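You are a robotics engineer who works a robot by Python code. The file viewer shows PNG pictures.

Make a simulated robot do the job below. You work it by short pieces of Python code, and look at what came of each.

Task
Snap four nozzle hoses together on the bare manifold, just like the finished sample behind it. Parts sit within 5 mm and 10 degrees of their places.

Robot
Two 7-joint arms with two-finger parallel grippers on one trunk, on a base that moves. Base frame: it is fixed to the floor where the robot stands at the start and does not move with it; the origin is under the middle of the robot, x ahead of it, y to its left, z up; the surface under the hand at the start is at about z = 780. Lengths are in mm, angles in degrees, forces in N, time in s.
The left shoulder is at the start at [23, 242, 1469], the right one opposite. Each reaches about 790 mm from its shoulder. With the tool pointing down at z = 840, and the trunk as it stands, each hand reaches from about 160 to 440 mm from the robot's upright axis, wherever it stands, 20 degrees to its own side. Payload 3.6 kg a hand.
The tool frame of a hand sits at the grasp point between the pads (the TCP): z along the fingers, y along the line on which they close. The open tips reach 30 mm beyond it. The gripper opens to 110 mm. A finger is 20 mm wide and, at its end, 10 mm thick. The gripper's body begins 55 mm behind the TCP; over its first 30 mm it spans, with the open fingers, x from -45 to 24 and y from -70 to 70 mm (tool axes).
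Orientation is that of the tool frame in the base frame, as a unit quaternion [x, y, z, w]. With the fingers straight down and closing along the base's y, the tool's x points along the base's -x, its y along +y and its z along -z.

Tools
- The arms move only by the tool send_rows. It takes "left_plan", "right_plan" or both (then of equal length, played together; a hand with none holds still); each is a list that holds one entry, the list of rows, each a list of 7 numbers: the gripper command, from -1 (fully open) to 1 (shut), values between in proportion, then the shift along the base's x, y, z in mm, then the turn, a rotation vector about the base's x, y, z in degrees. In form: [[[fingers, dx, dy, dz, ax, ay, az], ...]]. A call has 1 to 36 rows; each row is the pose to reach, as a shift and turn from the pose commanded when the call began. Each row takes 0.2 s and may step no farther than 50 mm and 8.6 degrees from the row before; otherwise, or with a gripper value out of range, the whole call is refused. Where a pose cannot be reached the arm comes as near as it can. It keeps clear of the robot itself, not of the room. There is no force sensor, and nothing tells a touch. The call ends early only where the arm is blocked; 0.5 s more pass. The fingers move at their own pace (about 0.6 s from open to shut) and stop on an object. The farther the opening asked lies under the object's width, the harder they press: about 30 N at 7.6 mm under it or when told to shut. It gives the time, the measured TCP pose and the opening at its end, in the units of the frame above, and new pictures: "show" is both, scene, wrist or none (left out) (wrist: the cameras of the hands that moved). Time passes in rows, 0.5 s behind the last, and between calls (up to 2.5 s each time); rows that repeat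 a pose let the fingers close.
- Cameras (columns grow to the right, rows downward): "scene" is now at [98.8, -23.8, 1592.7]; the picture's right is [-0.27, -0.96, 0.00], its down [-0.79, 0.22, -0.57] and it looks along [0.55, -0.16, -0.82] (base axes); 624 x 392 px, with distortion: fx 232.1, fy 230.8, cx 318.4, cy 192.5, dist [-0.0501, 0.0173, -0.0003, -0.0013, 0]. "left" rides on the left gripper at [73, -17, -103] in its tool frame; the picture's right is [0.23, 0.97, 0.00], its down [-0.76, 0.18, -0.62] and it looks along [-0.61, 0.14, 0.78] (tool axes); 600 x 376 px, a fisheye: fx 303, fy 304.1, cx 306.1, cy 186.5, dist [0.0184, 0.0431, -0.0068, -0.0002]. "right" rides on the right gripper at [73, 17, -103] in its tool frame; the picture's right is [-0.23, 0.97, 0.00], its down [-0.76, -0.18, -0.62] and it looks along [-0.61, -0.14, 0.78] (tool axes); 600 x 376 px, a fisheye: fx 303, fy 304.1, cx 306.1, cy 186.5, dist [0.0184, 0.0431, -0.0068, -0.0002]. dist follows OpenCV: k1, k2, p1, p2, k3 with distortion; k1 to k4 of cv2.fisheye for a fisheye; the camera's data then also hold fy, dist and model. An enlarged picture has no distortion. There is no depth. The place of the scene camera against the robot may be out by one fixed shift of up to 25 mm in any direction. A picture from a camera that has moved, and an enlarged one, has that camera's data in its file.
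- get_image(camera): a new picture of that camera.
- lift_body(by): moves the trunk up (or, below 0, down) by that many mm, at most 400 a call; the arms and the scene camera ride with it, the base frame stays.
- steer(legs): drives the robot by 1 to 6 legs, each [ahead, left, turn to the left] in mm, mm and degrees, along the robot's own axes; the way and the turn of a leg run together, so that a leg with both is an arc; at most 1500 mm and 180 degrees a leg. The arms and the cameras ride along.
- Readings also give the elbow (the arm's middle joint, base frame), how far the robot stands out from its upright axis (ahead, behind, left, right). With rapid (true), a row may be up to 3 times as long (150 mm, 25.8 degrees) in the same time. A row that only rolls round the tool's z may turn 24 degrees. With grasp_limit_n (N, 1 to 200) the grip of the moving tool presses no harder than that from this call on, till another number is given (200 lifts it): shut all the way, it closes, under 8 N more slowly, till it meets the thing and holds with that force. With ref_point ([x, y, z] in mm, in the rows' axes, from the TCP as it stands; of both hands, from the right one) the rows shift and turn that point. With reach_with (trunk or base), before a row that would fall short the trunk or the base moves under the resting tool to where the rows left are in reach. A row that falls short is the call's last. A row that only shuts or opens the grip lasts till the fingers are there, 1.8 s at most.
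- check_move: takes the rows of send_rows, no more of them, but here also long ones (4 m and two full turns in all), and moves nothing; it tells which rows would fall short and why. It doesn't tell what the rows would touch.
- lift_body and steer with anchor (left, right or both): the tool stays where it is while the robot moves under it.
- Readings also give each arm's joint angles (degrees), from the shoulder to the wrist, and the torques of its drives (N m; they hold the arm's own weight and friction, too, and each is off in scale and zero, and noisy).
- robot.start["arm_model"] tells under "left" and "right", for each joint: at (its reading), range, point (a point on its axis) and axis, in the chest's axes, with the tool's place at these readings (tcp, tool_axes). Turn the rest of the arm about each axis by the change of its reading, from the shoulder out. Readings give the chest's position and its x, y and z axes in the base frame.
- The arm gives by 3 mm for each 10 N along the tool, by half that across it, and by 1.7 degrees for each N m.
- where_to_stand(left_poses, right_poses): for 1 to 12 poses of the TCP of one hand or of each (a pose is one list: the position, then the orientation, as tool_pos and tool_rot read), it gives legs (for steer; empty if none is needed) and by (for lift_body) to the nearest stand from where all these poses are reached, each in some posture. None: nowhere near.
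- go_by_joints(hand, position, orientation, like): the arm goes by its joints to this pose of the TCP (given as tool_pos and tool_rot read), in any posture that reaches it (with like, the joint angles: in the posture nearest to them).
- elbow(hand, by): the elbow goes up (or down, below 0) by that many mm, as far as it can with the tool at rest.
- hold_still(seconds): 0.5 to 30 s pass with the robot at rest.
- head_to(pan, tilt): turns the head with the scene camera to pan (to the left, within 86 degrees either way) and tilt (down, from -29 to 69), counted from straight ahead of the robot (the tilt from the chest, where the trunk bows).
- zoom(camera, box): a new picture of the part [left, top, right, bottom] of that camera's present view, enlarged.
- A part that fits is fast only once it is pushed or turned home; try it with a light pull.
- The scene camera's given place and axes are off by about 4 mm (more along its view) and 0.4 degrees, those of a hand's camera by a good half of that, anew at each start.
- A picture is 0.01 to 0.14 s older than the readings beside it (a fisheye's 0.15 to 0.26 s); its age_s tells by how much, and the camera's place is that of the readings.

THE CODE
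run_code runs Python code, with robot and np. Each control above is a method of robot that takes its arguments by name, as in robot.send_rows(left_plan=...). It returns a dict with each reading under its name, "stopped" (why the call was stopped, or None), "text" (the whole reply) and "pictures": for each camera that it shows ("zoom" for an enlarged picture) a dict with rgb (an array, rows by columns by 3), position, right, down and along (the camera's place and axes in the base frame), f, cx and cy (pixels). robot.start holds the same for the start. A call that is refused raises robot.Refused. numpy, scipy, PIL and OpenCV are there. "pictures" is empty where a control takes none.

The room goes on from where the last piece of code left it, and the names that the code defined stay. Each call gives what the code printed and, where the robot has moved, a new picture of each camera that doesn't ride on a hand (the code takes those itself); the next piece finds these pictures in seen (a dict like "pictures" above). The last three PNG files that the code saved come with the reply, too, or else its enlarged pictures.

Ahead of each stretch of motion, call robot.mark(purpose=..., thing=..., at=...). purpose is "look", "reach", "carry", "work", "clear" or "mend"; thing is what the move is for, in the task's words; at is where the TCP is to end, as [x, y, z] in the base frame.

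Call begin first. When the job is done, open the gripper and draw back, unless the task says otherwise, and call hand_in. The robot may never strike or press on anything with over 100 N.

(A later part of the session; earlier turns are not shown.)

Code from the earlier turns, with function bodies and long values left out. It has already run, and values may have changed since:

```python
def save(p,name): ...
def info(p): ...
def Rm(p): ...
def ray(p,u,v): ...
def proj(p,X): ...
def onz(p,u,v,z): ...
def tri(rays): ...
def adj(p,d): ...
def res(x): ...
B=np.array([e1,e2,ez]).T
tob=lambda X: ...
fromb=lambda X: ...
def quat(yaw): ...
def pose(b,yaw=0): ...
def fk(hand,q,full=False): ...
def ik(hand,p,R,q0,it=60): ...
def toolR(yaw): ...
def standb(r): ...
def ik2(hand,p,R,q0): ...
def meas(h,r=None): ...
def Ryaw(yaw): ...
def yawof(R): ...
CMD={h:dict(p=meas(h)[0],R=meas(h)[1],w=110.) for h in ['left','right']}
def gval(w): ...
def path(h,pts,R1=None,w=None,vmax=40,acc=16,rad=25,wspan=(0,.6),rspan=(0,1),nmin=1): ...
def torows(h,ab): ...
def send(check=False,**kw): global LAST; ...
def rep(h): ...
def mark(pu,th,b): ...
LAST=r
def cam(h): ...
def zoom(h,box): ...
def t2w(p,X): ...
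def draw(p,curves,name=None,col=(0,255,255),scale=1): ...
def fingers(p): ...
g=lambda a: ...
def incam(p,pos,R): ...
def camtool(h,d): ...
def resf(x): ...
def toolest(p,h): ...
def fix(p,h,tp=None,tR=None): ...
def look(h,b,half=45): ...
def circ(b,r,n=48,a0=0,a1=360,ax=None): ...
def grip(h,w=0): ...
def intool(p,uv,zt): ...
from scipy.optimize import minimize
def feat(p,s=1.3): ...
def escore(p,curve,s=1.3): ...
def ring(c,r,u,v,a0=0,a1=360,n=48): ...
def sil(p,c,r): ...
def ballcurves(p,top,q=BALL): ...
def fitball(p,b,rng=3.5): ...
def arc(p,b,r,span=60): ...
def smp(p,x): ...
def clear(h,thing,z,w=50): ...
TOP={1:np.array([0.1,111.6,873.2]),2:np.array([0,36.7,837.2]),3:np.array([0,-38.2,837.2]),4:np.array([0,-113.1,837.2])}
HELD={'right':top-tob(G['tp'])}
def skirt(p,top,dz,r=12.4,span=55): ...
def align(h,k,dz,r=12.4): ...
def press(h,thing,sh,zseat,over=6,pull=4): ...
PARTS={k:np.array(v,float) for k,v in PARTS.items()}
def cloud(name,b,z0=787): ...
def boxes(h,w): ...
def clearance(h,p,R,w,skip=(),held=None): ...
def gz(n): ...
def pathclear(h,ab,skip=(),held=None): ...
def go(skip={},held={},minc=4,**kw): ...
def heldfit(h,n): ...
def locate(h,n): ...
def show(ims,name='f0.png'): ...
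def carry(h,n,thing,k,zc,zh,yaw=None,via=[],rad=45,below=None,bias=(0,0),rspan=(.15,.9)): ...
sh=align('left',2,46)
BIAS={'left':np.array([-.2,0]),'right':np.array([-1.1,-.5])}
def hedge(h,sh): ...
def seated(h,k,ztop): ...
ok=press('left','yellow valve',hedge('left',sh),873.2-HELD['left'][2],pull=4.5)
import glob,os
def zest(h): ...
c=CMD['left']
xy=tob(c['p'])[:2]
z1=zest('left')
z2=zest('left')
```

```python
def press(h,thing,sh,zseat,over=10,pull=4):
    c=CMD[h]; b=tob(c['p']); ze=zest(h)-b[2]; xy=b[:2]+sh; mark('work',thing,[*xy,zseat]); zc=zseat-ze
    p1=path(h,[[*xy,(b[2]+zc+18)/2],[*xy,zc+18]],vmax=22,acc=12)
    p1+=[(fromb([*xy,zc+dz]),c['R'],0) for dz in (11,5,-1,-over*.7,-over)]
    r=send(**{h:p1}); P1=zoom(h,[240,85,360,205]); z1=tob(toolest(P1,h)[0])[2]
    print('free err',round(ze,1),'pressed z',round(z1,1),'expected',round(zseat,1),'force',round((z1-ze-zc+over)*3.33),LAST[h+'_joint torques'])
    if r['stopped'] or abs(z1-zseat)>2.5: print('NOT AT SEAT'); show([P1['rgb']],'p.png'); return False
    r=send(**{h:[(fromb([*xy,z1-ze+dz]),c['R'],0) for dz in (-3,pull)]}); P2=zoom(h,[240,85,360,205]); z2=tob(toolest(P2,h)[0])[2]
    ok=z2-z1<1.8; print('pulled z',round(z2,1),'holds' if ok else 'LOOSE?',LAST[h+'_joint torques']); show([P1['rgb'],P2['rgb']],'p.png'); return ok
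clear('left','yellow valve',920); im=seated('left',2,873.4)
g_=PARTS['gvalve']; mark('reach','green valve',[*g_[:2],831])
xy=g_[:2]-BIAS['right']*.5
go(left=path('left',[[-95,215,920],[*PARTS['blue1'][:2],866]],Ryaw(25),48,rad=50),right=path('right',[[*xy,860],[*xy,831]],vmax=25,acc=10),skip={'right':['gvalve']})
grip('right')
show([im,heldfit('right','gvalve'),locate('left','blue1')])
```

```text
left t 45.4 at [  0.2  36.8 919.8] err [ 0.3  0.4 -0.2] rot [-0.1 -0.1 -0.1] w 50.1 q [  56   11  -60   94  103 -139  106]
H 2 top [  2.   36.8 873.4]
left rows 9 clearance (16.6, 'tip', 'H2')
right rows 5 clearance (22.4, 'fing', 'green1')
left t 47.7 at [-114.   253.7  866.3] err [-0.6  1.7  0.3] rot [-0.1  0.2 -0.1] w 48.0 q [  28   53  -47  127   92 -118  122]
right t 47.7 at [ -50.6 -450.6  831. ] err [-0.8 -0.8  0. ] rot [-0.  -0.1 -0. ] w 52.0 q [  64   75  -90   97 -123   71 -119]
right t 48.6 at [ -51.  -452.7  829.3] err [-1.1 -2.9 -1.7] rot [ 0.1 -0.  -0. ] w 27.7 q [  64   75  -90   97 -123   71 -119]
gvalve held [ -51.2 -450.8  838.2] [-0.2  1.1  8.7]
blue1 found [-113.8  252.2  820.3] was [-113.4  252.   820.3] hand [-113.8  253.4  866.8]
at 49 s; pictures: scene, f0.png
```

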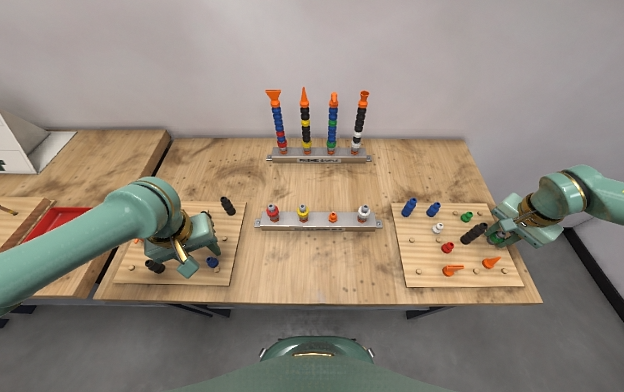

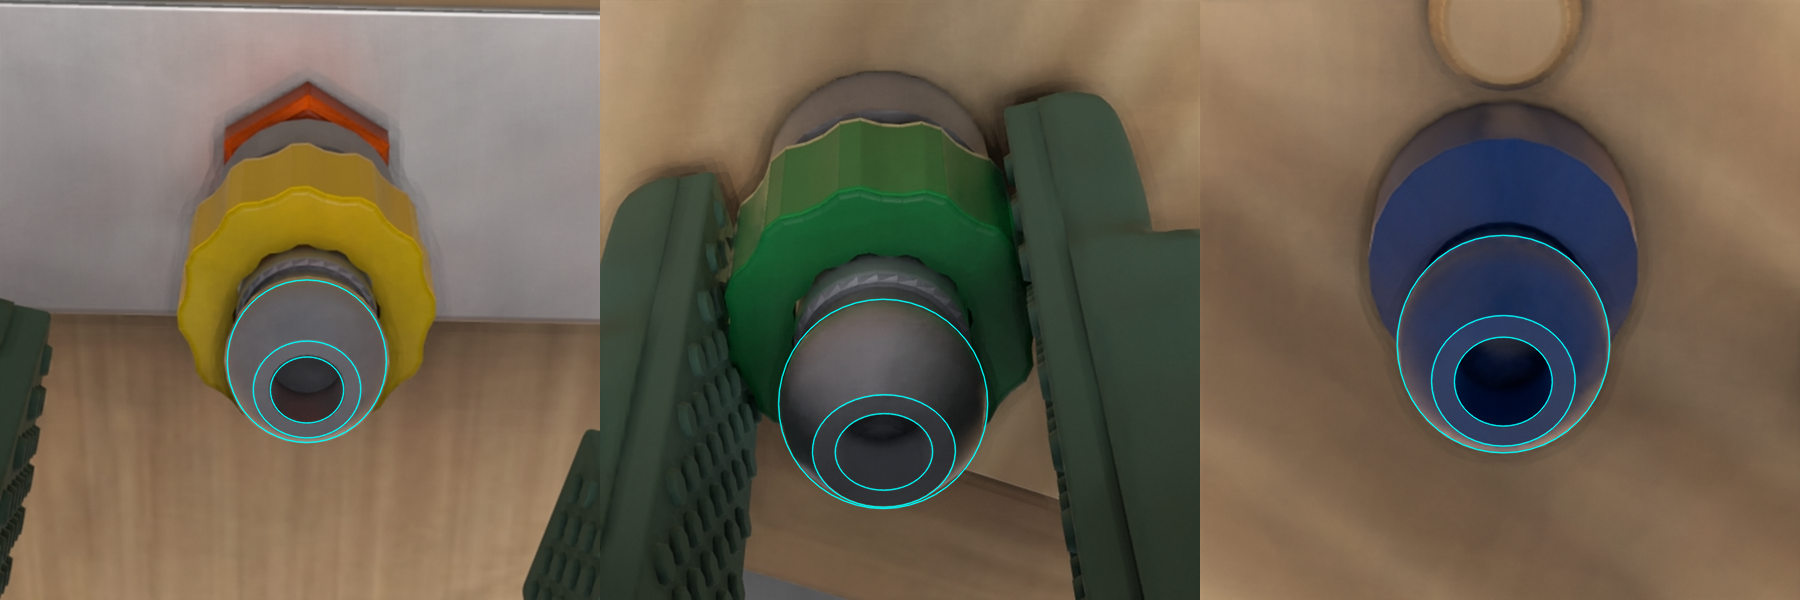

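```python
TOP[2]=np.array([.3,36.8,873.3]); TOP[3]=np.array([0,-37.6,837.2]); HELD['right'][2]=8.3
carry('right','gvalve','green valve',3,942,924,yaw=-15,bias=-BIAS['right'])
sh=align('right',3,46)
```

```text
right rows 16 clearance (15.7, 'held', 'black4')
right t 52.2 at [  0.5 -38.2 922.6] err [-1.5 -0.3 -1.4] rot [ 0.  -0.2  0. ] w 27.7 q [  81   19  -92   97 -137  102 -118]
target [ -1.2 -37.9 837.2] held rel [-0.7  0.6  8.3] skirt off toward cam -0.5 shift [-0.3 -0.5] tp [ -0.2 -38.  922.5] [ -0.   -0.2 -15. ]
at 52 s; pictures: scene, f0.png
```

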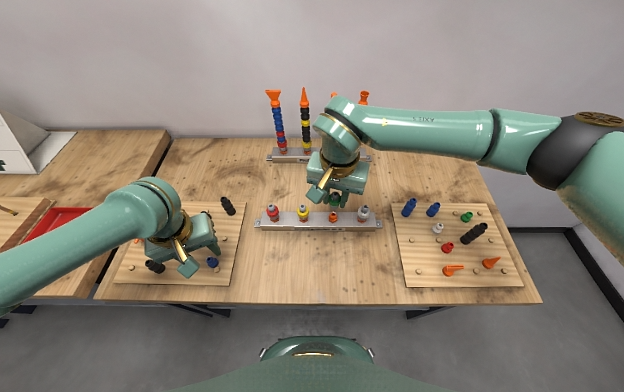

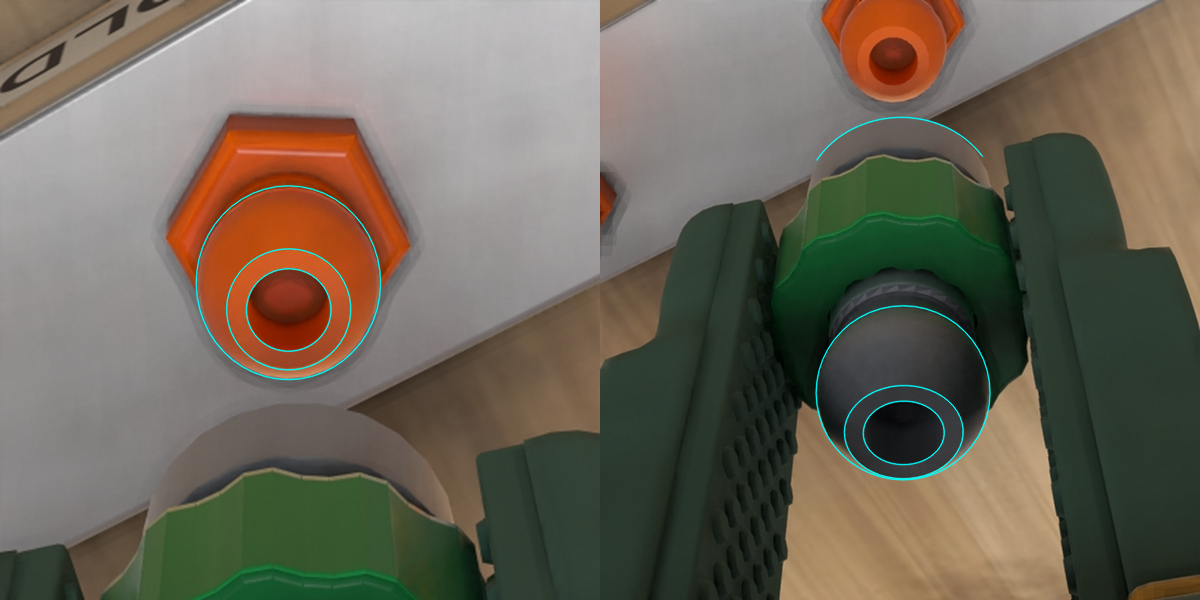

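```python
for x in (-130,-50,30):
    for y in (240,310,380,450):
        for s_ in (1,-1):
            b=np.array([x,s_*y-.5,793.5])
            if not any(np.linalg.norm(v[:2]-b[:2])<5 for n,v in PARTS.items() if not n.startswith('peg')): PARTS['peg%d_%d'%(x,s_*y)]=b
_cloud=cloud
def cloud(name,b,z0=787):
    if name.startswith('peg'): return np.array([[b[0]+7*np.cos(a),b[1]+7*np.sin(a),z] for a in np.linspace(0,2*np.pi,12,endpoint=False) for z in (789,793.5)])
    return _cloud(name,b,z0)
ok=press('right','green valve',hedge('right',sh),873.2-HELD['right'][2])
assert ok
clear('right','green valve',920); im=seated('right',3,873.2)
def descend(h,n,z,yaw=None,w=None):
    xy=PARTS[n][:2]-BIAS[h]*.5; z0=tob(CMD[h]['p'])[2]
    return path(h,[[*xy,z0-min(20,(z0-z)*.4)],[*xy,z]],None if yaw is None else Ryaw(yaw),w,vmax=22,acc=10)
mark('reach','single blue link',[*PARTS['blue1'][:2],820.5])
go(left=descend('left','blue1',820.5),right=path('right',[[20,-200,922],[*PARTS['blue3'][:2],905]],Ryaw(-25),46,rad=40),skip={'left':['blue1']},minc=2)
grip('left')
show([im,heldfit('left','blue1'),locate('right','blue3')])
```

```text
right t 54.2 at [ -1.2 -36.9 865.2] err [-2.2  1.2  8.8] rot [ 0.1 -0.2  0. ] w 27.7 q [  76   18  -95   91 -139   95 -118]
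free err -1.5 pressed z 865.5 expected 864.9 force 35 [7.61, -0.88, -0.6, -1.85, -0.8, -0.89, -0.17]
right t 55.1 at [ -0.9 -38.5 870.4] err [-1.9 -0.4 -0.6] rot [ 0.1 -0.2  0. ] w 27.7 q [  77   18  -95   92 -139   96 -117]
pulled z 870.6 LOOSE? [15.88, -0.8, 5.31, 1.0, -0.2, 0.04, -0.24]
Traceback (most recent call last):
  File "code39", line 12, in <module>
    assert ok
           ^^
AssertionError
at 55 s; pictures: scene, p.png
```

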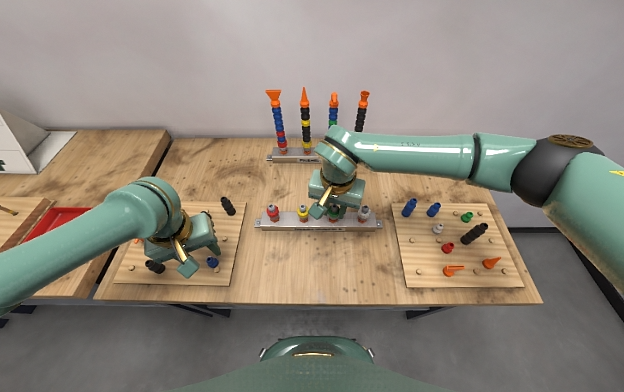

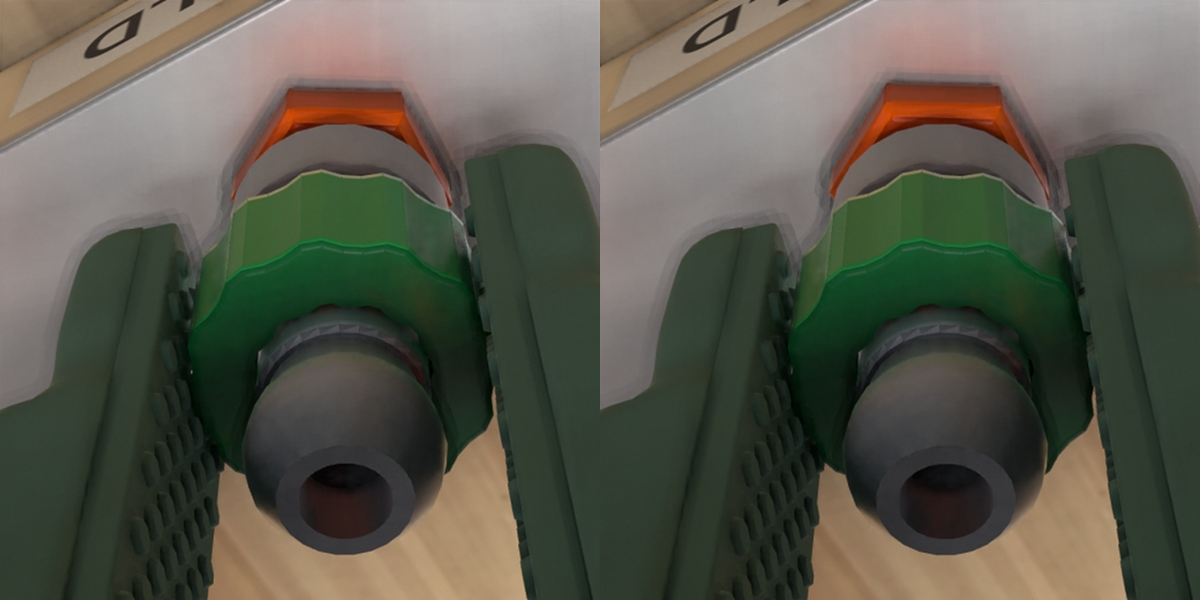

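```python
def repress(h,thing,zseat,over,ze,pull=4,sh=(0,0)):
    c=CMD[h]; xy=tob(c['p'])[:2]+np.array(sh); mark('work',thing,[*xy,zseat]); zc=zseat-ze
    r=send(**{h:[(fromb([*xy,zc+dz]),c['R'],0) for dz in (-1,-over*.55,-over,-over)]}); P1=zoom(h,[240,85,360,205]); z1=tob(toolest(P1,h)[0])[2]
    print('pressed z',round(z1,1),'expected',round(zseat,1),'force',round((z1-ze-zc+over)*3.33),LAST[h+'_joint torques'])
    if r['stopped'] or abs(z1-zseat)>2.5: print('NOT AT SEAT'); show([P1['rgb']],'p.png'); return False
    r=send(**{h:[(fromb([*xy,z1-ze+dz]),c['R'],0) for dz in (-4,pull)]}); P2=zoom(h,[240,85,360,205]); z2=tob(toolest(P2,h)[0])[2]
    ok=z2-z1<1.8; print('pulled z',round(z2,1),'holds' if ok else 'LOOSE?',LAST[h+'_joint torques']); show([P1['rgb'],P2['rgb']],'p.png'); return ok
ok=repress('right','green valve',865.2,13.5,-.7)
```

```text
right t 55.9 at [  0.4 -38.3 863.5] err [-0.6 -0.2 11.1] rot [ 0.1 -0.5  0.1] w 27.5 q [  76   18  -95   91 -139   95 -117]
pressed z 864.4 expected 865.2 force 42 [6.94, 0.06, -1.52, -1.6, -0.74, -0.84, -0.09]
right t 56.6 at [ -1.6 -37.5 864.6] err [-2.6  0.6 -4.5] rot [ 0.1 -0.2  0.2] w 27.4 q [  75   18  -94   92 -140   96 -118]
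pulled z 864.7 holds [19.55, -0.53, 7.68, 1.4, -0.61, -0.14, -0.09]
at 57 s; pictures: scene, p.png
```

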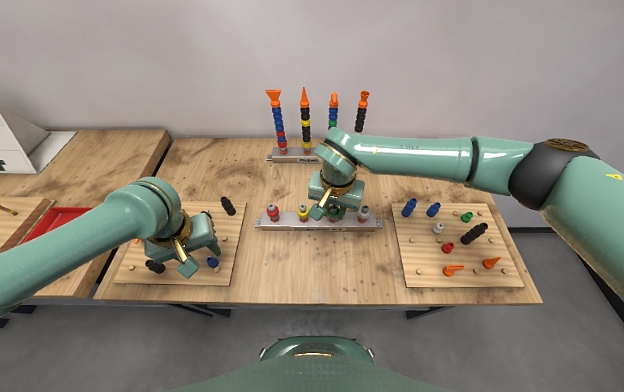

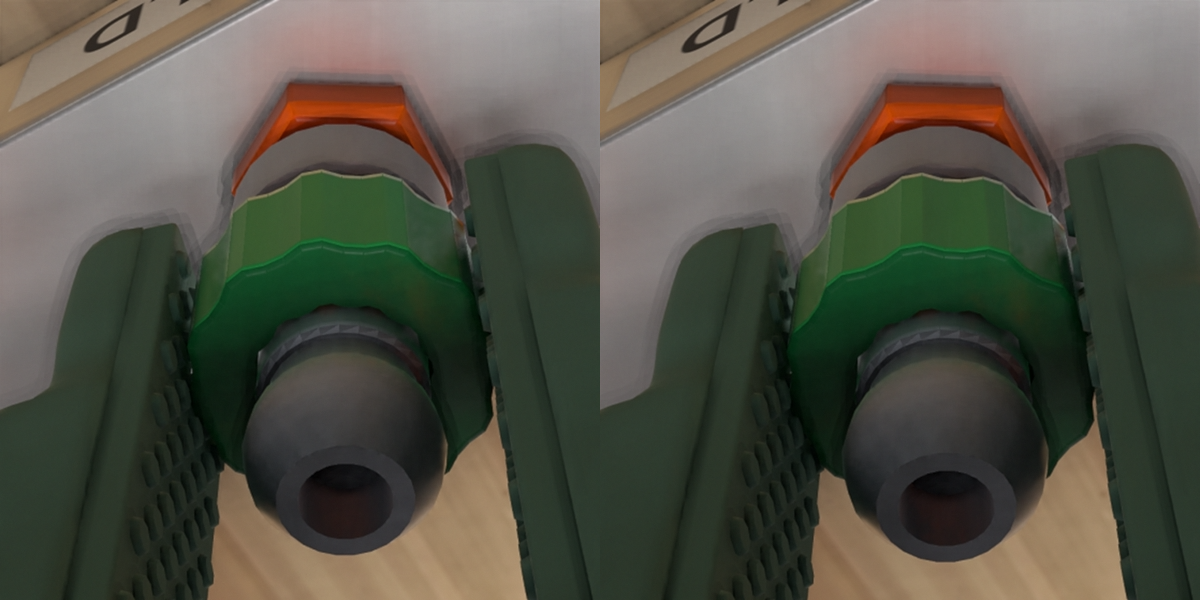

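```python
def force(h,tau,tau0):
    T,RT,pts,axs=fk(h,LAST[h+'_joint angles'],True); Rc=np.array(LAST['chest axes']).T
    J=np.cross(axs,T+RT[:,2]*40-pts)/1000
    F,*_=np.linalg.lstsq(J,-(np.array(tau)-tau0),rcond=None); return (Rc@F)@B
t0=np.array([15.88,-0.8,5.31,1.0,-0.2,0.04,-0.24])
for t in ([7.61,-0.88,-0.6,-1.85,-0.8,-0.89,-0.17],[6.94,0.06,-1.52,-1.6,-0.74,-0.84,-0.09],[19.55,-0.53,7.68,1.4,-0.61,-0.14,-0.09]): print(force('right',t,t0))
def press(h,thing,sh,zseat,over=13,pull=4):
    c=CMD[h]; b=tob(c['p']); ze=zest(h)-b[2]; xy=b[:2]+sh; mark('work',thing,[*xy,zseat]); zc=zseat-ze; ZE[h]=ze
    p1=path(h,[[*xy,(b[2]+zc+18)/2],[*xy,zc+18]],vmax=22,acc=12)
    p1+=[(fromb([*xy,zc+dz]),c['R'],0) for dz in (11,5,-1,-over*.55,-over,-over)]
    r=send(**{h:p1}); P1=zoom(h,[240,85,360,205]); z1=tob(toolest(P1,h)[0])[2]; t1=LAST[h+'_joint torques']
    print('free err',round(ze,1),'pressed z',round(z1,1),'expected',round(zseat,1),'force',round((z1-ze-zc+over)*3.33))
    if r['stopped'] or abs(z1-zseat)>2.5: print('NOT AT SEAT'); show([P1['rgb']],'p.png'); return False
    r=send(**{h:[(fromb([*xy,z1-ze+dz]),c['R'],0) for dz in (-4,pull)]}); P2=zoom(h,[240,85,360,205]); z2=tob(toolest(P2,h)[0])[2]
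    ok=z2-z1<1.8; print('pulled z',round(z2,1),'holds' if ok else 'LOOSE?','press minus pull force',force(h,t1,np.array(LAST[h+'_joint torques']))); show([P1['rgb'],P2['rgb']],'p.png'); return ok
ZE={}
clear('right','green valve',920); im=seated('right',3,873.2)
def descend(h,n,z,yaw=None,w=None):
    xy=PARTS[n][:2]-BIAS[h]*.5; z0=tob(CMD[h]['p'])[2]
    return path(h,[[*xy,z0-min(20,(z0-z)*.4)],[*xy,z]],None if yaw is None else Ryaw(yaw),w,vmax=22,acc=10)
mark('reach','single blue link',[*PARTS['blue1'][:2],820.5])
go(left=descend('left','blue1',820.5),right=path('right',[[20,-200,922],[*PARTS['blue3'][:2],905]],Ryaw(-25),46,rad=40),skip={'left':['blue1']},minc=2)
grip('left')
show([im,heldfit('left','blue1'),locate('right','blue3')])
```

```text
[-4.  -5.  26.3]
[-2.9 -3.1 26.9]
[-1.3  1.1 -8.3]
right t 58.2 at [  0.6 -36.3 919.5] err [-0.4  1.8 -0.5] rot [0.1 0.1 0.2] w 50.5 q [  82   19  -93   96 -136  101 -118]
H 3 top [  0.2 -38.8 873.2]
left rows 5 clearance (15.0, 'tip', 'peg-130_240')
right rows 8 clearance (17.0, 'tip', 'H4')
left t 60.3 at [-113.7  253.1  821.1] err [-0.   1.   0.6] rot [-0.   0.1 -0.1] w 48.0 q [  22   50  -46  121   82 -112  114]
right t 60.3 at [  28.8 -239.6  904.8] err [-1.2  1.1 -0.2] rot [-0.1  0.  -0. ] w 46.0 q [  80   48  -92  100 -132   93 -129]
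left t 61.1 at [-114.2  252.3  820. ] err [-0.4  0.2 -0.5] rot [-0.   0.1 -0.2] w 22.7 q [  22   49  -46  121   82 -112  114]
blue1 held [-114.1  251.9  820.3] [-0.5 -0.5 -0. ]
blue3 found [  29.6 -240.6  860.3] was [  30.  -240.7  860.3] hand [  29.  -240.1  904.9]
at 61 s; pictures: scene, f0.png
```

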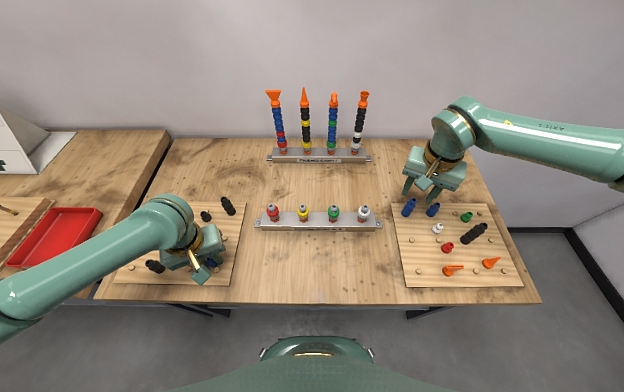

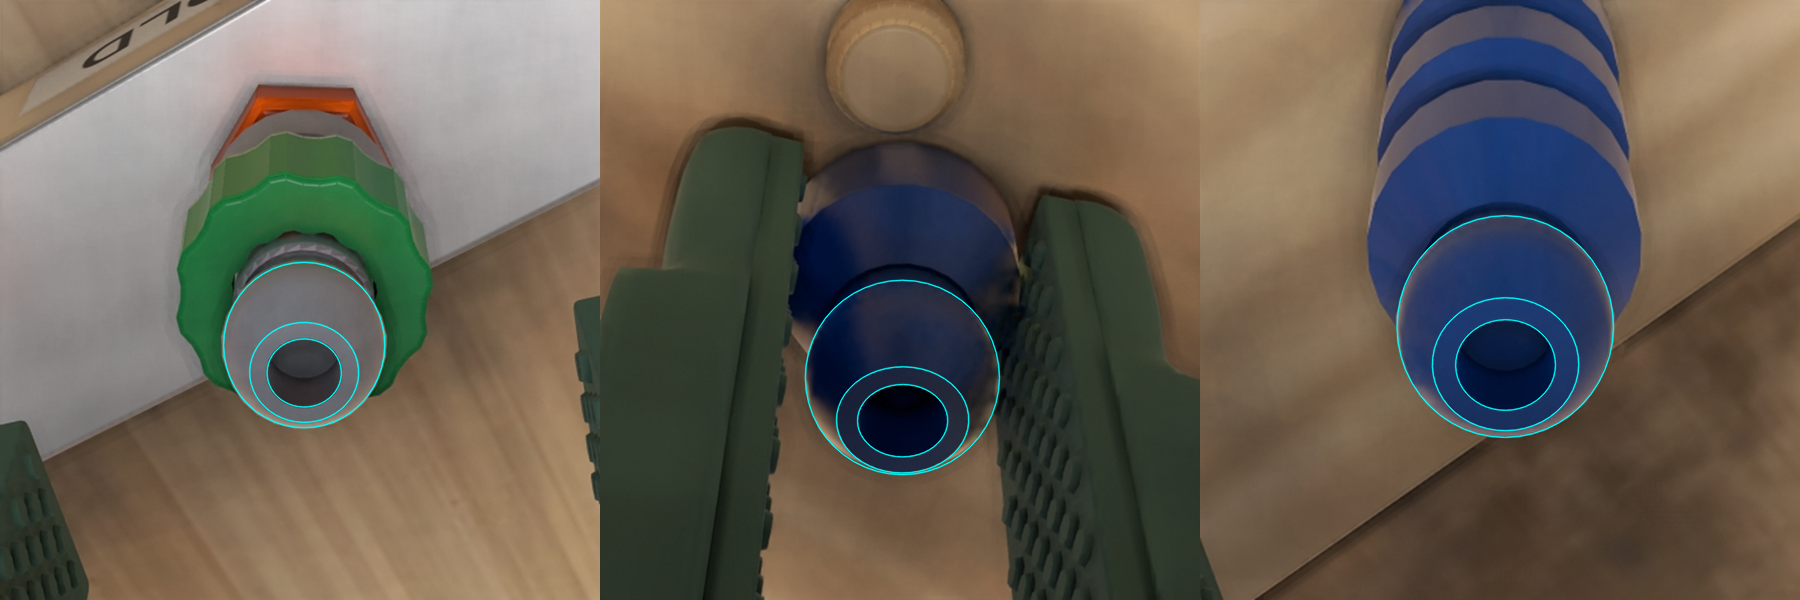

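```python
TOP[3]=np.array([-.2,-38,873.2]); HELD['left'][2]=-.2
carry('left','blue1','single blue link',1,949,949,yaw=10,rad=70)
sh=align('left',1,28)
```

```text
left rows 10 clearance (0.0, 'held', 'peg-130_240')
Traceback (most recent call last):
  File "code42", line 3, in <module>
    carry('left','blue1','single blue link',1,949,949,yaw=10,rad=70)
    ~~~~~^^^^^^^^^^^^^^^^^^^^^^^^^^^^^^^^^^^^^^^^^^^^^^^^^^^^^^^^^^^
  File "code34", line 9, in carry
    try: go(**{h:path(h,pts,R1,rad=rad,rspan=rspan)},held={h:below})
         ~~^^^^^^^^^^^^^^^^^^^^^^^^^^^^^^^^^^^^^^^^^^^^^^^^^^^^^^^^^
  File "code33", line 13, in go
    assert c[0]>=minc,'too near'
           ^^^^^^^^^^
AssertionError: too near
at 61 s; pictures: none, as the robot has not moved
```

```python
_go=go
def go(skip={},held={},minc=4,**kw):
    skip={h:list(skip.get(h,[]))+([n for n in PARTS if n.startswith('peg')] if h in held else []) for h in kw}
    return _go(skip=skip,held=held,minc=minc,**kw)
carry('left','blue1','single blue link',1,949,949,yaw=10,rad=70)
sh=align('left',1,28)
```

```text
left rows 10 clearance (28.4, 'body', 'blue4')
left t 63.6 at [ -0.  113.1 950.8] err [-0.8  1.2  1.8] rot [-0.1 -0.1  0.1] w 22.7 q [  60   24  -59  104  113 -140  129]
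target [  0.4 111.2 873.2] held rel [-0.5 -0.3 -0.2] skirt off toward cam 0.05 shift [ 1.3 -0.8] tp [ -0.3 112.3 950.9] [-0.1 -0.1 10.2]
at 64 s; pictures: scene, f0.png
```

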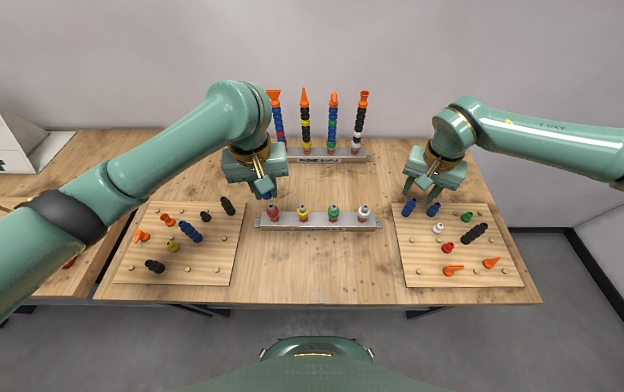

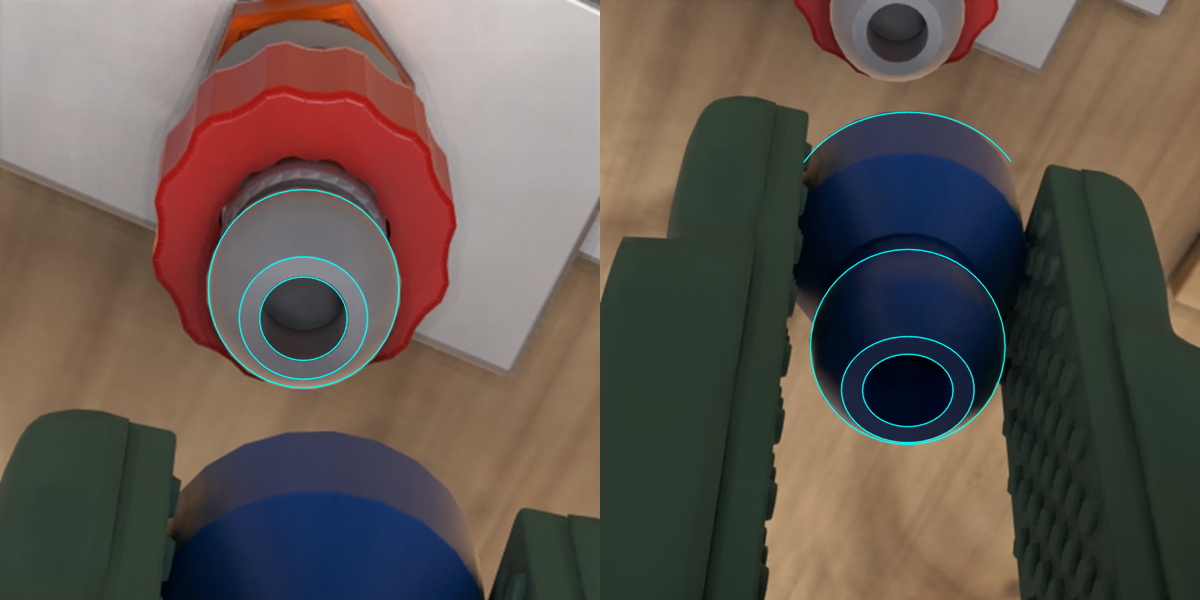

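```python
ok=press('left','single blue link',hedge('left',sh),892.7-HELD['left'][2])
```

```text
left t 65.8 at [  3.5 112.6 886.5] err [2.  1.2 8.5] rot [-0.  -0.4  0.4] w 22.7 q [  49   21  -55   99   96 -134  117]
free err 1.9 pressed z 885.9 expected 892.9 force 20
NOT AT SEAT
at 66 s; pictures: scene, p.png
```

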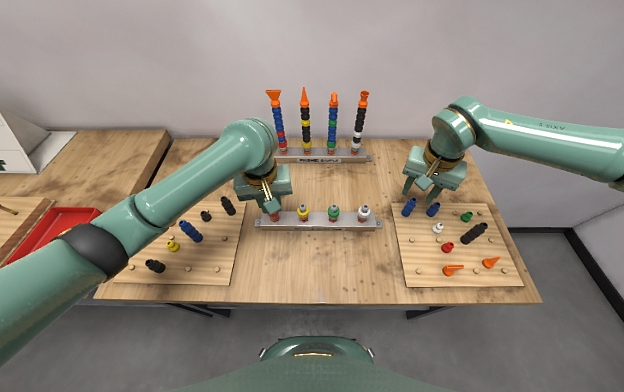

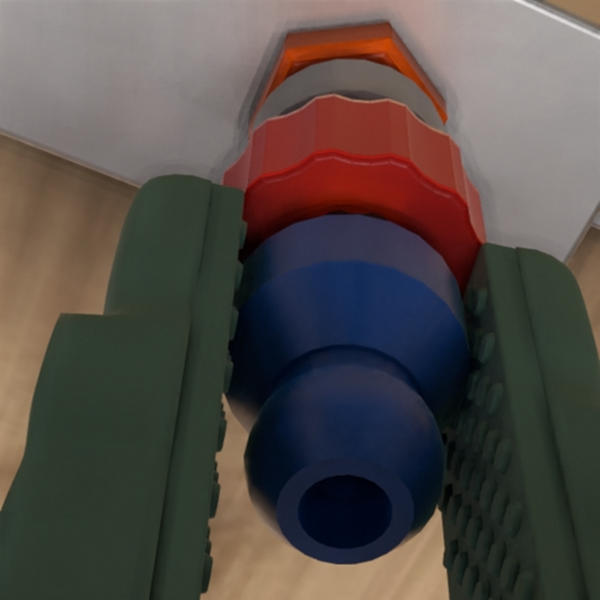

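```python
def fit3(p,b,zs):
    out=[]
    for z in zs:
        o=p['position']; X=o+(fromb(b)-o)*(z-o[2])/(b[2]-o[2]); c=fitball(p,tob(X),1.1); out.append((sum(w*escore(p,k) for w,k in zip((1,.6,1),ballcurves(p,fromb(c)))),c))
    return max(out,key=lambda t:t[0])[1]
H3=look('left',[0,112,875],65); c0=fitball(H3,[0,111.5,892.7],5); c3=fit3(H3,c0,np.arange(884,899,1.)); print(c0,c3,tob(H3['tp']))
c=CMD['left']; xy=tob(c['p'])[:2]
send(left=[(fromb([*xy,885.9-1.5+dz]),c['R'],0) for dz in (-1,4.5)])
H4=look('left',[0,112,875],65); c4=fitball(H4,[0,111.5,892.7],5); print(c4,tob(H4['tp']))
show([draw(H3,ballcurves(H3,fromb(c0))),draw(H4,ballcurves(H4,fromb(c4)))])
```

```text
[  1.6 111.5 892.7] [  1.4 111.4 893. ] [  2.7 111.9 885.9]
left t 66.7 at [  1.8 111.9 887. ] err [ 0.3  0.6 -1.9] rot [ 0.  -0.1  0.2] w 22.6 q [  49   22  -55  100   97 -134  118]
[  1.2 112.1 892.7] [  1.7 112.3 886.6]
at 67 s; pictures: scene, f0.png
```

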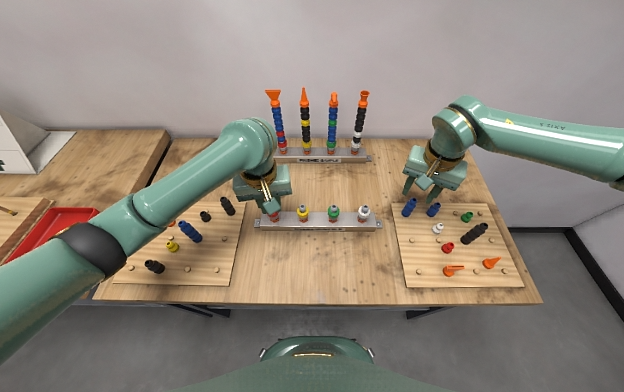

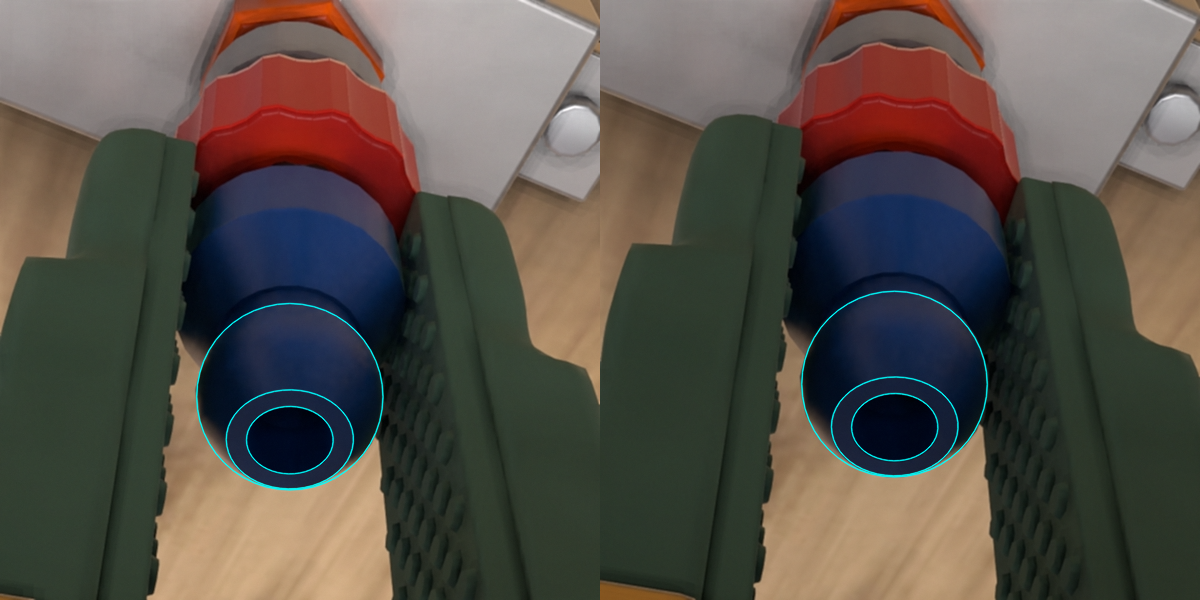

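```python
clear('left','single blue link',938,w=44); im=seated('left',1,893)
mark('reach','blue three-link chain',[*PARTS['blue3'][:2],839])
go(right=descend('right','blue3',839),left=path('left',[[5,200,938],[*PARTS['black1'][:2],925],[*PARTS['black1'][:2],866]],Ryaw(-25),44,rad=35,rspan=(0,.7)),skip={'right':['blue3']},minc=4)
grip('right')
show([im,heldfit('right','blue3'),locate('left','black1')])
```

```text
left t 68.3 at [  1.4 111.2 938.9] err [-0.1 -0.1  0.9] rot [ 0.   0.  -0.2] w 43.4 q [  57   24  -58  104  110 -139  127]
H 1 top [  1.3 111.9 893. ]
right rows 6 clearance (15.5, 'fing', 'blue2')
left rows 9 clearance (15.0, 'tip', 'H1')
left t 70.6 at [  9.  301.2 865.7] err [-0.  -0.3 -0.3] rot [ 0.  0. -0.] w 43.4 q [  33   38  -31  100   93 -129   52]
right t 70.6 at [  29.6 -240.7  838.5] err [-0.6 -0.4 -0.5] rot [-0.1  0.  -0. ] w 46.0 q [  73   45  -93   93 -133   85 -127]
right t 71.7 at [  29.3 -240.8  838.6] err [-0.8 -0.5 -0.4] rot [-0.2  0.  -0. ] w 23.0 q [  73   45  -93   93 -133   85 -127]
blue3 held [  30.1 -240.9  860.3] [ 0.4  0.1 21.1]
black1 found [  9.2 301.9 820.3] was [  9.  301.5 820.3] hand [  9.2 300.6 866. ]
at 72 s; pictures: scene, f0.png
```

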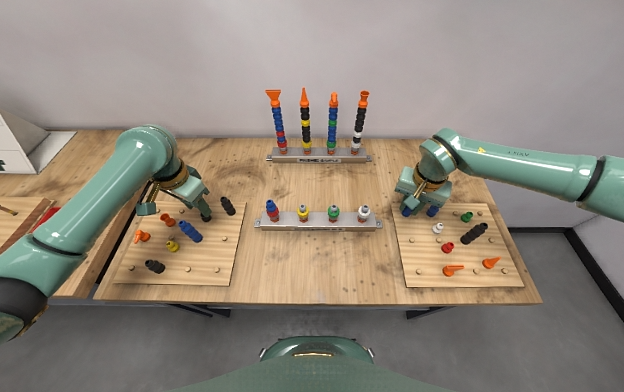

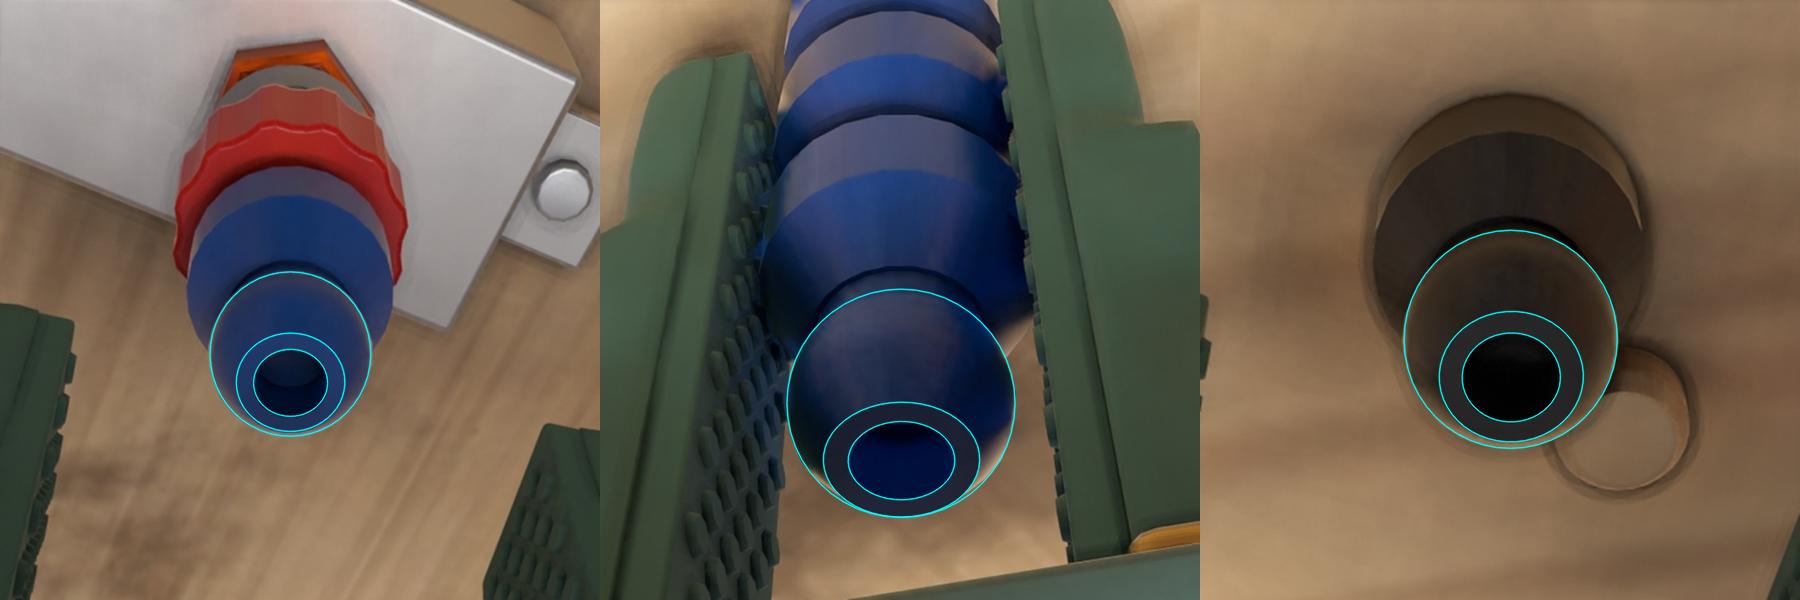

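```python
TOP[1]=np.array([.7,111.8,893]); HELD['right'][2]=21.5
def align(h,k,dz,r=12.4):
    H=look(h,TOP[k],40); tp=tob(H['tp']); H2=look(h,tp+HELD[h]-[0,0,dz*.4],int(np.clip(35+dz*.8,60,100)))
    tg=fitball(H,TOP[k]); top=fitball(H2,tp+HELD[h]); o,cv=skirt(H2,top,dz,r)
    d=H2['tR'].apply([1,0,0])@B; sh=(tg-top-d*o)[:2]
    print('target',tg,'held rel',top-tp,'skirt off toward cam',round(o,2),'shift',sh,'tp',tp,yawof(H['tR']))
    show([draw(H,ballcurves(H,fromb(tg))),draw(H2,ballcurves(H2,fromb(top))+[cv])])
    return sh
carry('right','blue3','blue three-link chain',3,967,967,yaw=-15,rad=60,bias=-BIAS['right']*.7)
sh=align('right',3,68)
```

```text
right rows 10 clearance (25.6, 'fing', 'blue2')
right t 74.1 at [ -0.3 -40.6 967.1] err [-0.5 -2.8  0.1] rot [ 0.2  0.1 -0.1] w 23.0 q [  86   20  -90   99 -133  106 -119]
target [  0.4 -36.8 873.2] held rel [ 0.   0.2 21.5] skirt off toward cam -0.2 shift [0.3 3.7] tp [ -0.1 -40.7 967.1] [  0.2   0.  -15.2]
at 74 s; pictures: scene, f0.png
```

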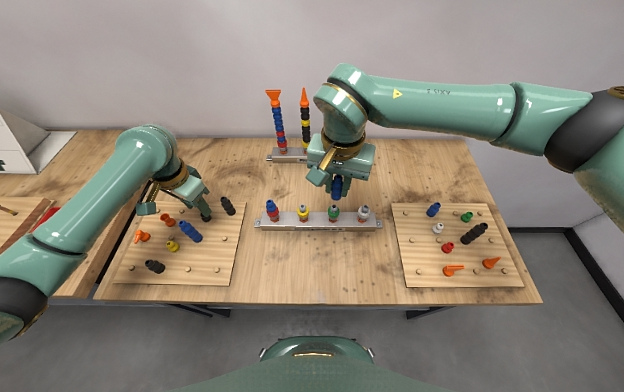

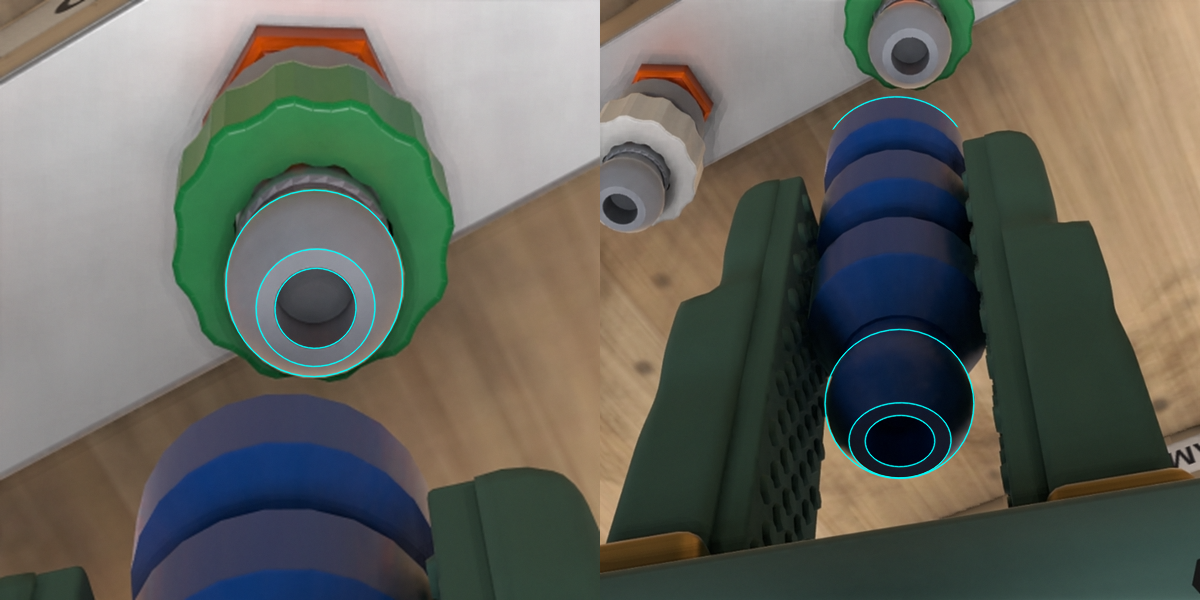

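```python
p=robot.zoom(camera='right',box=[250,60,350,160]); print(p['text'],{k:v for k,v in p.items() if k not in('pictures','text')}); p=p['pictures']['zoom']; print(p['age_s'],tob(toolest(p,'right')[0]),tob(CMD['right']['p']))
sh=align('right',3,68)
```

```text
5.55 times; it has an f, cx and cy of its own {'stopped': None, '5.55 times; it has an f, cx and cy of its own': ''}
0.223 [  0.1 -40.7 967.1] [  0.2 -37.8 967. ]
target [  0.4 -36.8 873.2] held rel [ 0.   0.2 21.5] skirt off toward cam -0.2 shift [0.3 3.7] tp [ -0.1 -40.7 967.1] [  0.2   0.  -15.2]
at 74 s; pictures: f0.png
```

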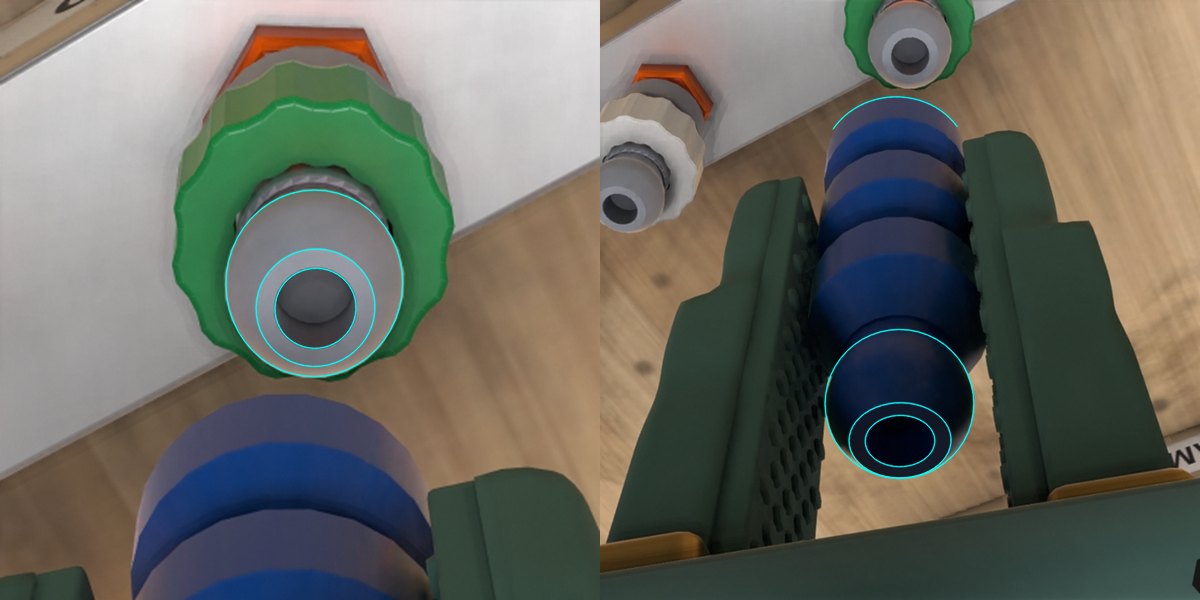

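```python
xy=np.array([0.2,-37.0]); mark('carry','blue three-link chain',[*xy,931])
send(right=path('right',[[*xy,950],[*xy,931]],vmax=18,acc=10))
H=look('right',[0,-38,880],60); tp=tob(H['tp']); print(tp)
def fitarcs(p,b,spec,rng=4):
    f=lambda d,s:-sum(escore(p,arc(p,np.array(b)+[d[0],d[1],-dz],r,sp),s) for dz,r,sp in spec)
    gs=np.arange(-rng,rng+.01,.35); best=min(((f((x,y),2.2),x,y) for x in gs for y in gs))
    s=minimize(f,best[1:],args=(1.3,),method='Nelder-Mead',options=dict(xatol=.01,fatol=1e-5,initial_simplex=np.array(best[1:])+[[0,0],[.2,0],[0,.2]]))
    c=np.array(b)+[s.x[0],s.x[1],0]; return c,[arc(p,c-[0,0,dz],r,sp) for dz,r,sp in spec]
c1,cv1=fitarcs(H,TOP[3],[(18,13.9,100),(31.4,13.9,60)]); c2,cv2=fitarcs(H,tp+HELD['right'],[(68.6,12.1,75),(48.6,12.1,60)])
print(c1,c2,c1-c2); import cv2 as _cv; cvs=cv1+cv2; cv2=_cv; show([draw(H,cvs)])
```

```text
right t 75.2 at [ -0.5 -36.9 930.1] err [-0.7  0.1 -0.9] rot [ 0.2  0.1 -0.1] w 23.0 q [  83   20  -92   97 -135  102 -118]
[ -0.6 -38.1 930.5]
[ -0.7 -37.6 873.2] [ -0.5 -37.7 952. ] [ -0.2   0.1 -78.8]
at 75 s; pictures: scene, f0.png
```

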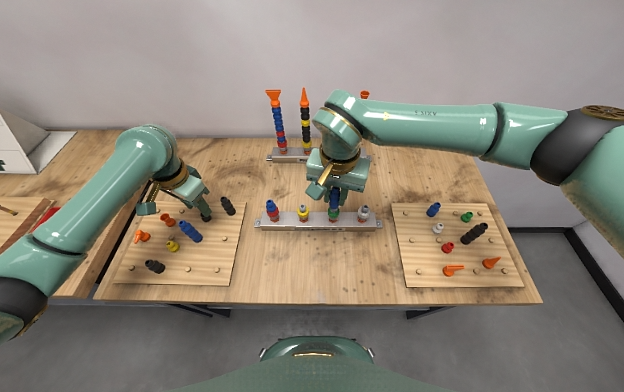

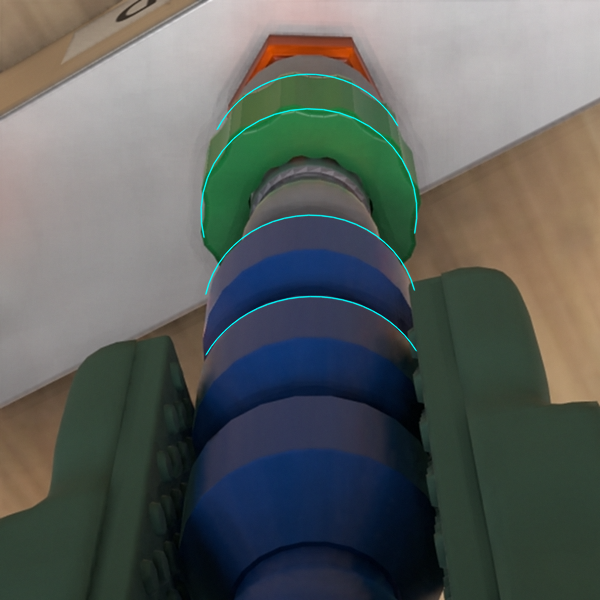

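```python
ZB={'left':.6,'right':-.6}
def press(h,thing,xy,ztop,over=9.5,pull=4,isball=True):
    c=CMD[h]; b=tob(c['p']); ze=ZB[h]; zseat=ztop-HELD[h][2]; mark('work',thing,[*xy,zseat]); zc=zseat-ze
    p1=path(h,[[*xy,(b[2]+zc+18)/2],[*xy,zc+18]],vmax=20,acc=12) if b[2]>zc+24 else []
    p1+=[(fromb([*xy,zc+dz]),c['R'],0) for dz in (12,6,0,-over*.6,-over,-over)]
    r=send(**{h:p1}); P1=fix(zoom(h,[230,75,370,215]),h); z1=tob(P1['tp'])[2]; t1=LAST[h+'_joint torques']; ims=[P1['rgb']]
    print('pressed z',round(z1,1),'expected',round(zseat,1),'force',round((z1-ze-zc+over)*3.33))
    if r['stopped'] or not -7.5<z1-zseat<2.5: print('NOT AT SEAT'); show(ims,'p.png'); return False
    r=send(**{h:[(fromb([*xy,z1-ze+dz]),c['R'],0) for dz in (-2,pull)]}); P2=fix(zoom(h,[230,75,370,215]),h); z2=tob(P2['tp'])[2]
    ok=z2-z1<1.9; print('pulled z',round(z2,1),'holds' if ok else 'LOOSE?','press minus pull force',force(h,t1,np.array(LAST[h+'_joint torques']))); show([P1['rgb'],P2['rgb']],'p.png'); return ok
ok=press('right','blue three-link chain',xy,933)
```

```text
right t 76.5 at [ -1.3 -37.6 911.8] err [-1.5 -0.6  9.2] rot [-0.1 -0.1 -0.2] w 23.0 q [  81   19  -93   95 -136  100 -118]
pressed z 912.1 expected 911.5 force 34
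right t 77.4 at [ -0.4 -37.4 917.7] err [-0.6 -0.4  1. ] rot [ 0.2  0.  -0.1] w 23.0 q [  82   19  -93   96 -136  100 -118]
pulled z 917.7 LOOSE? press minus pull force [-1.7 -4.7 22.8]
at 77 s; pictures: scene, p.png
```

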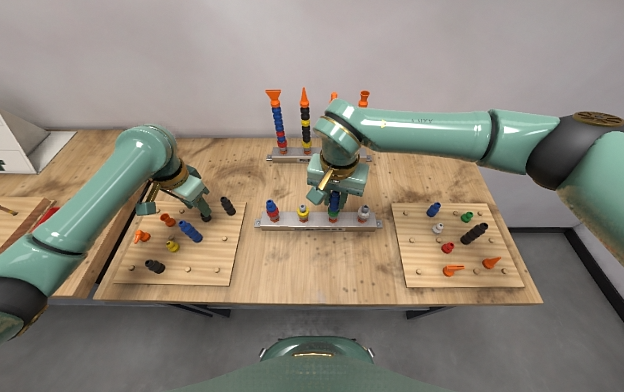

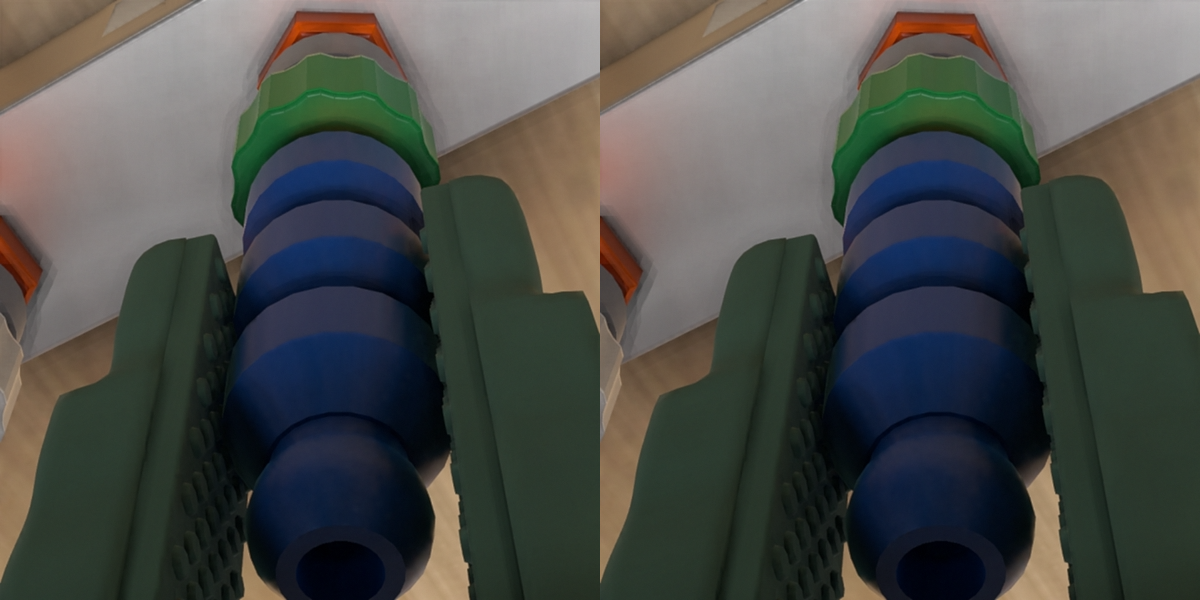

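```python
P=fix(zoom('right',[230,75,370,215]),'right'); print(P['age_s'],tob(P['tp']))
show([P['rgb']],'p.png'); save(zoom('scene',[300,180,370,230]),'f1.png')
```

```text
0.247 [  0.2 -38.8 917.8]
at 77 s; pictures: p.png, f1.png
```

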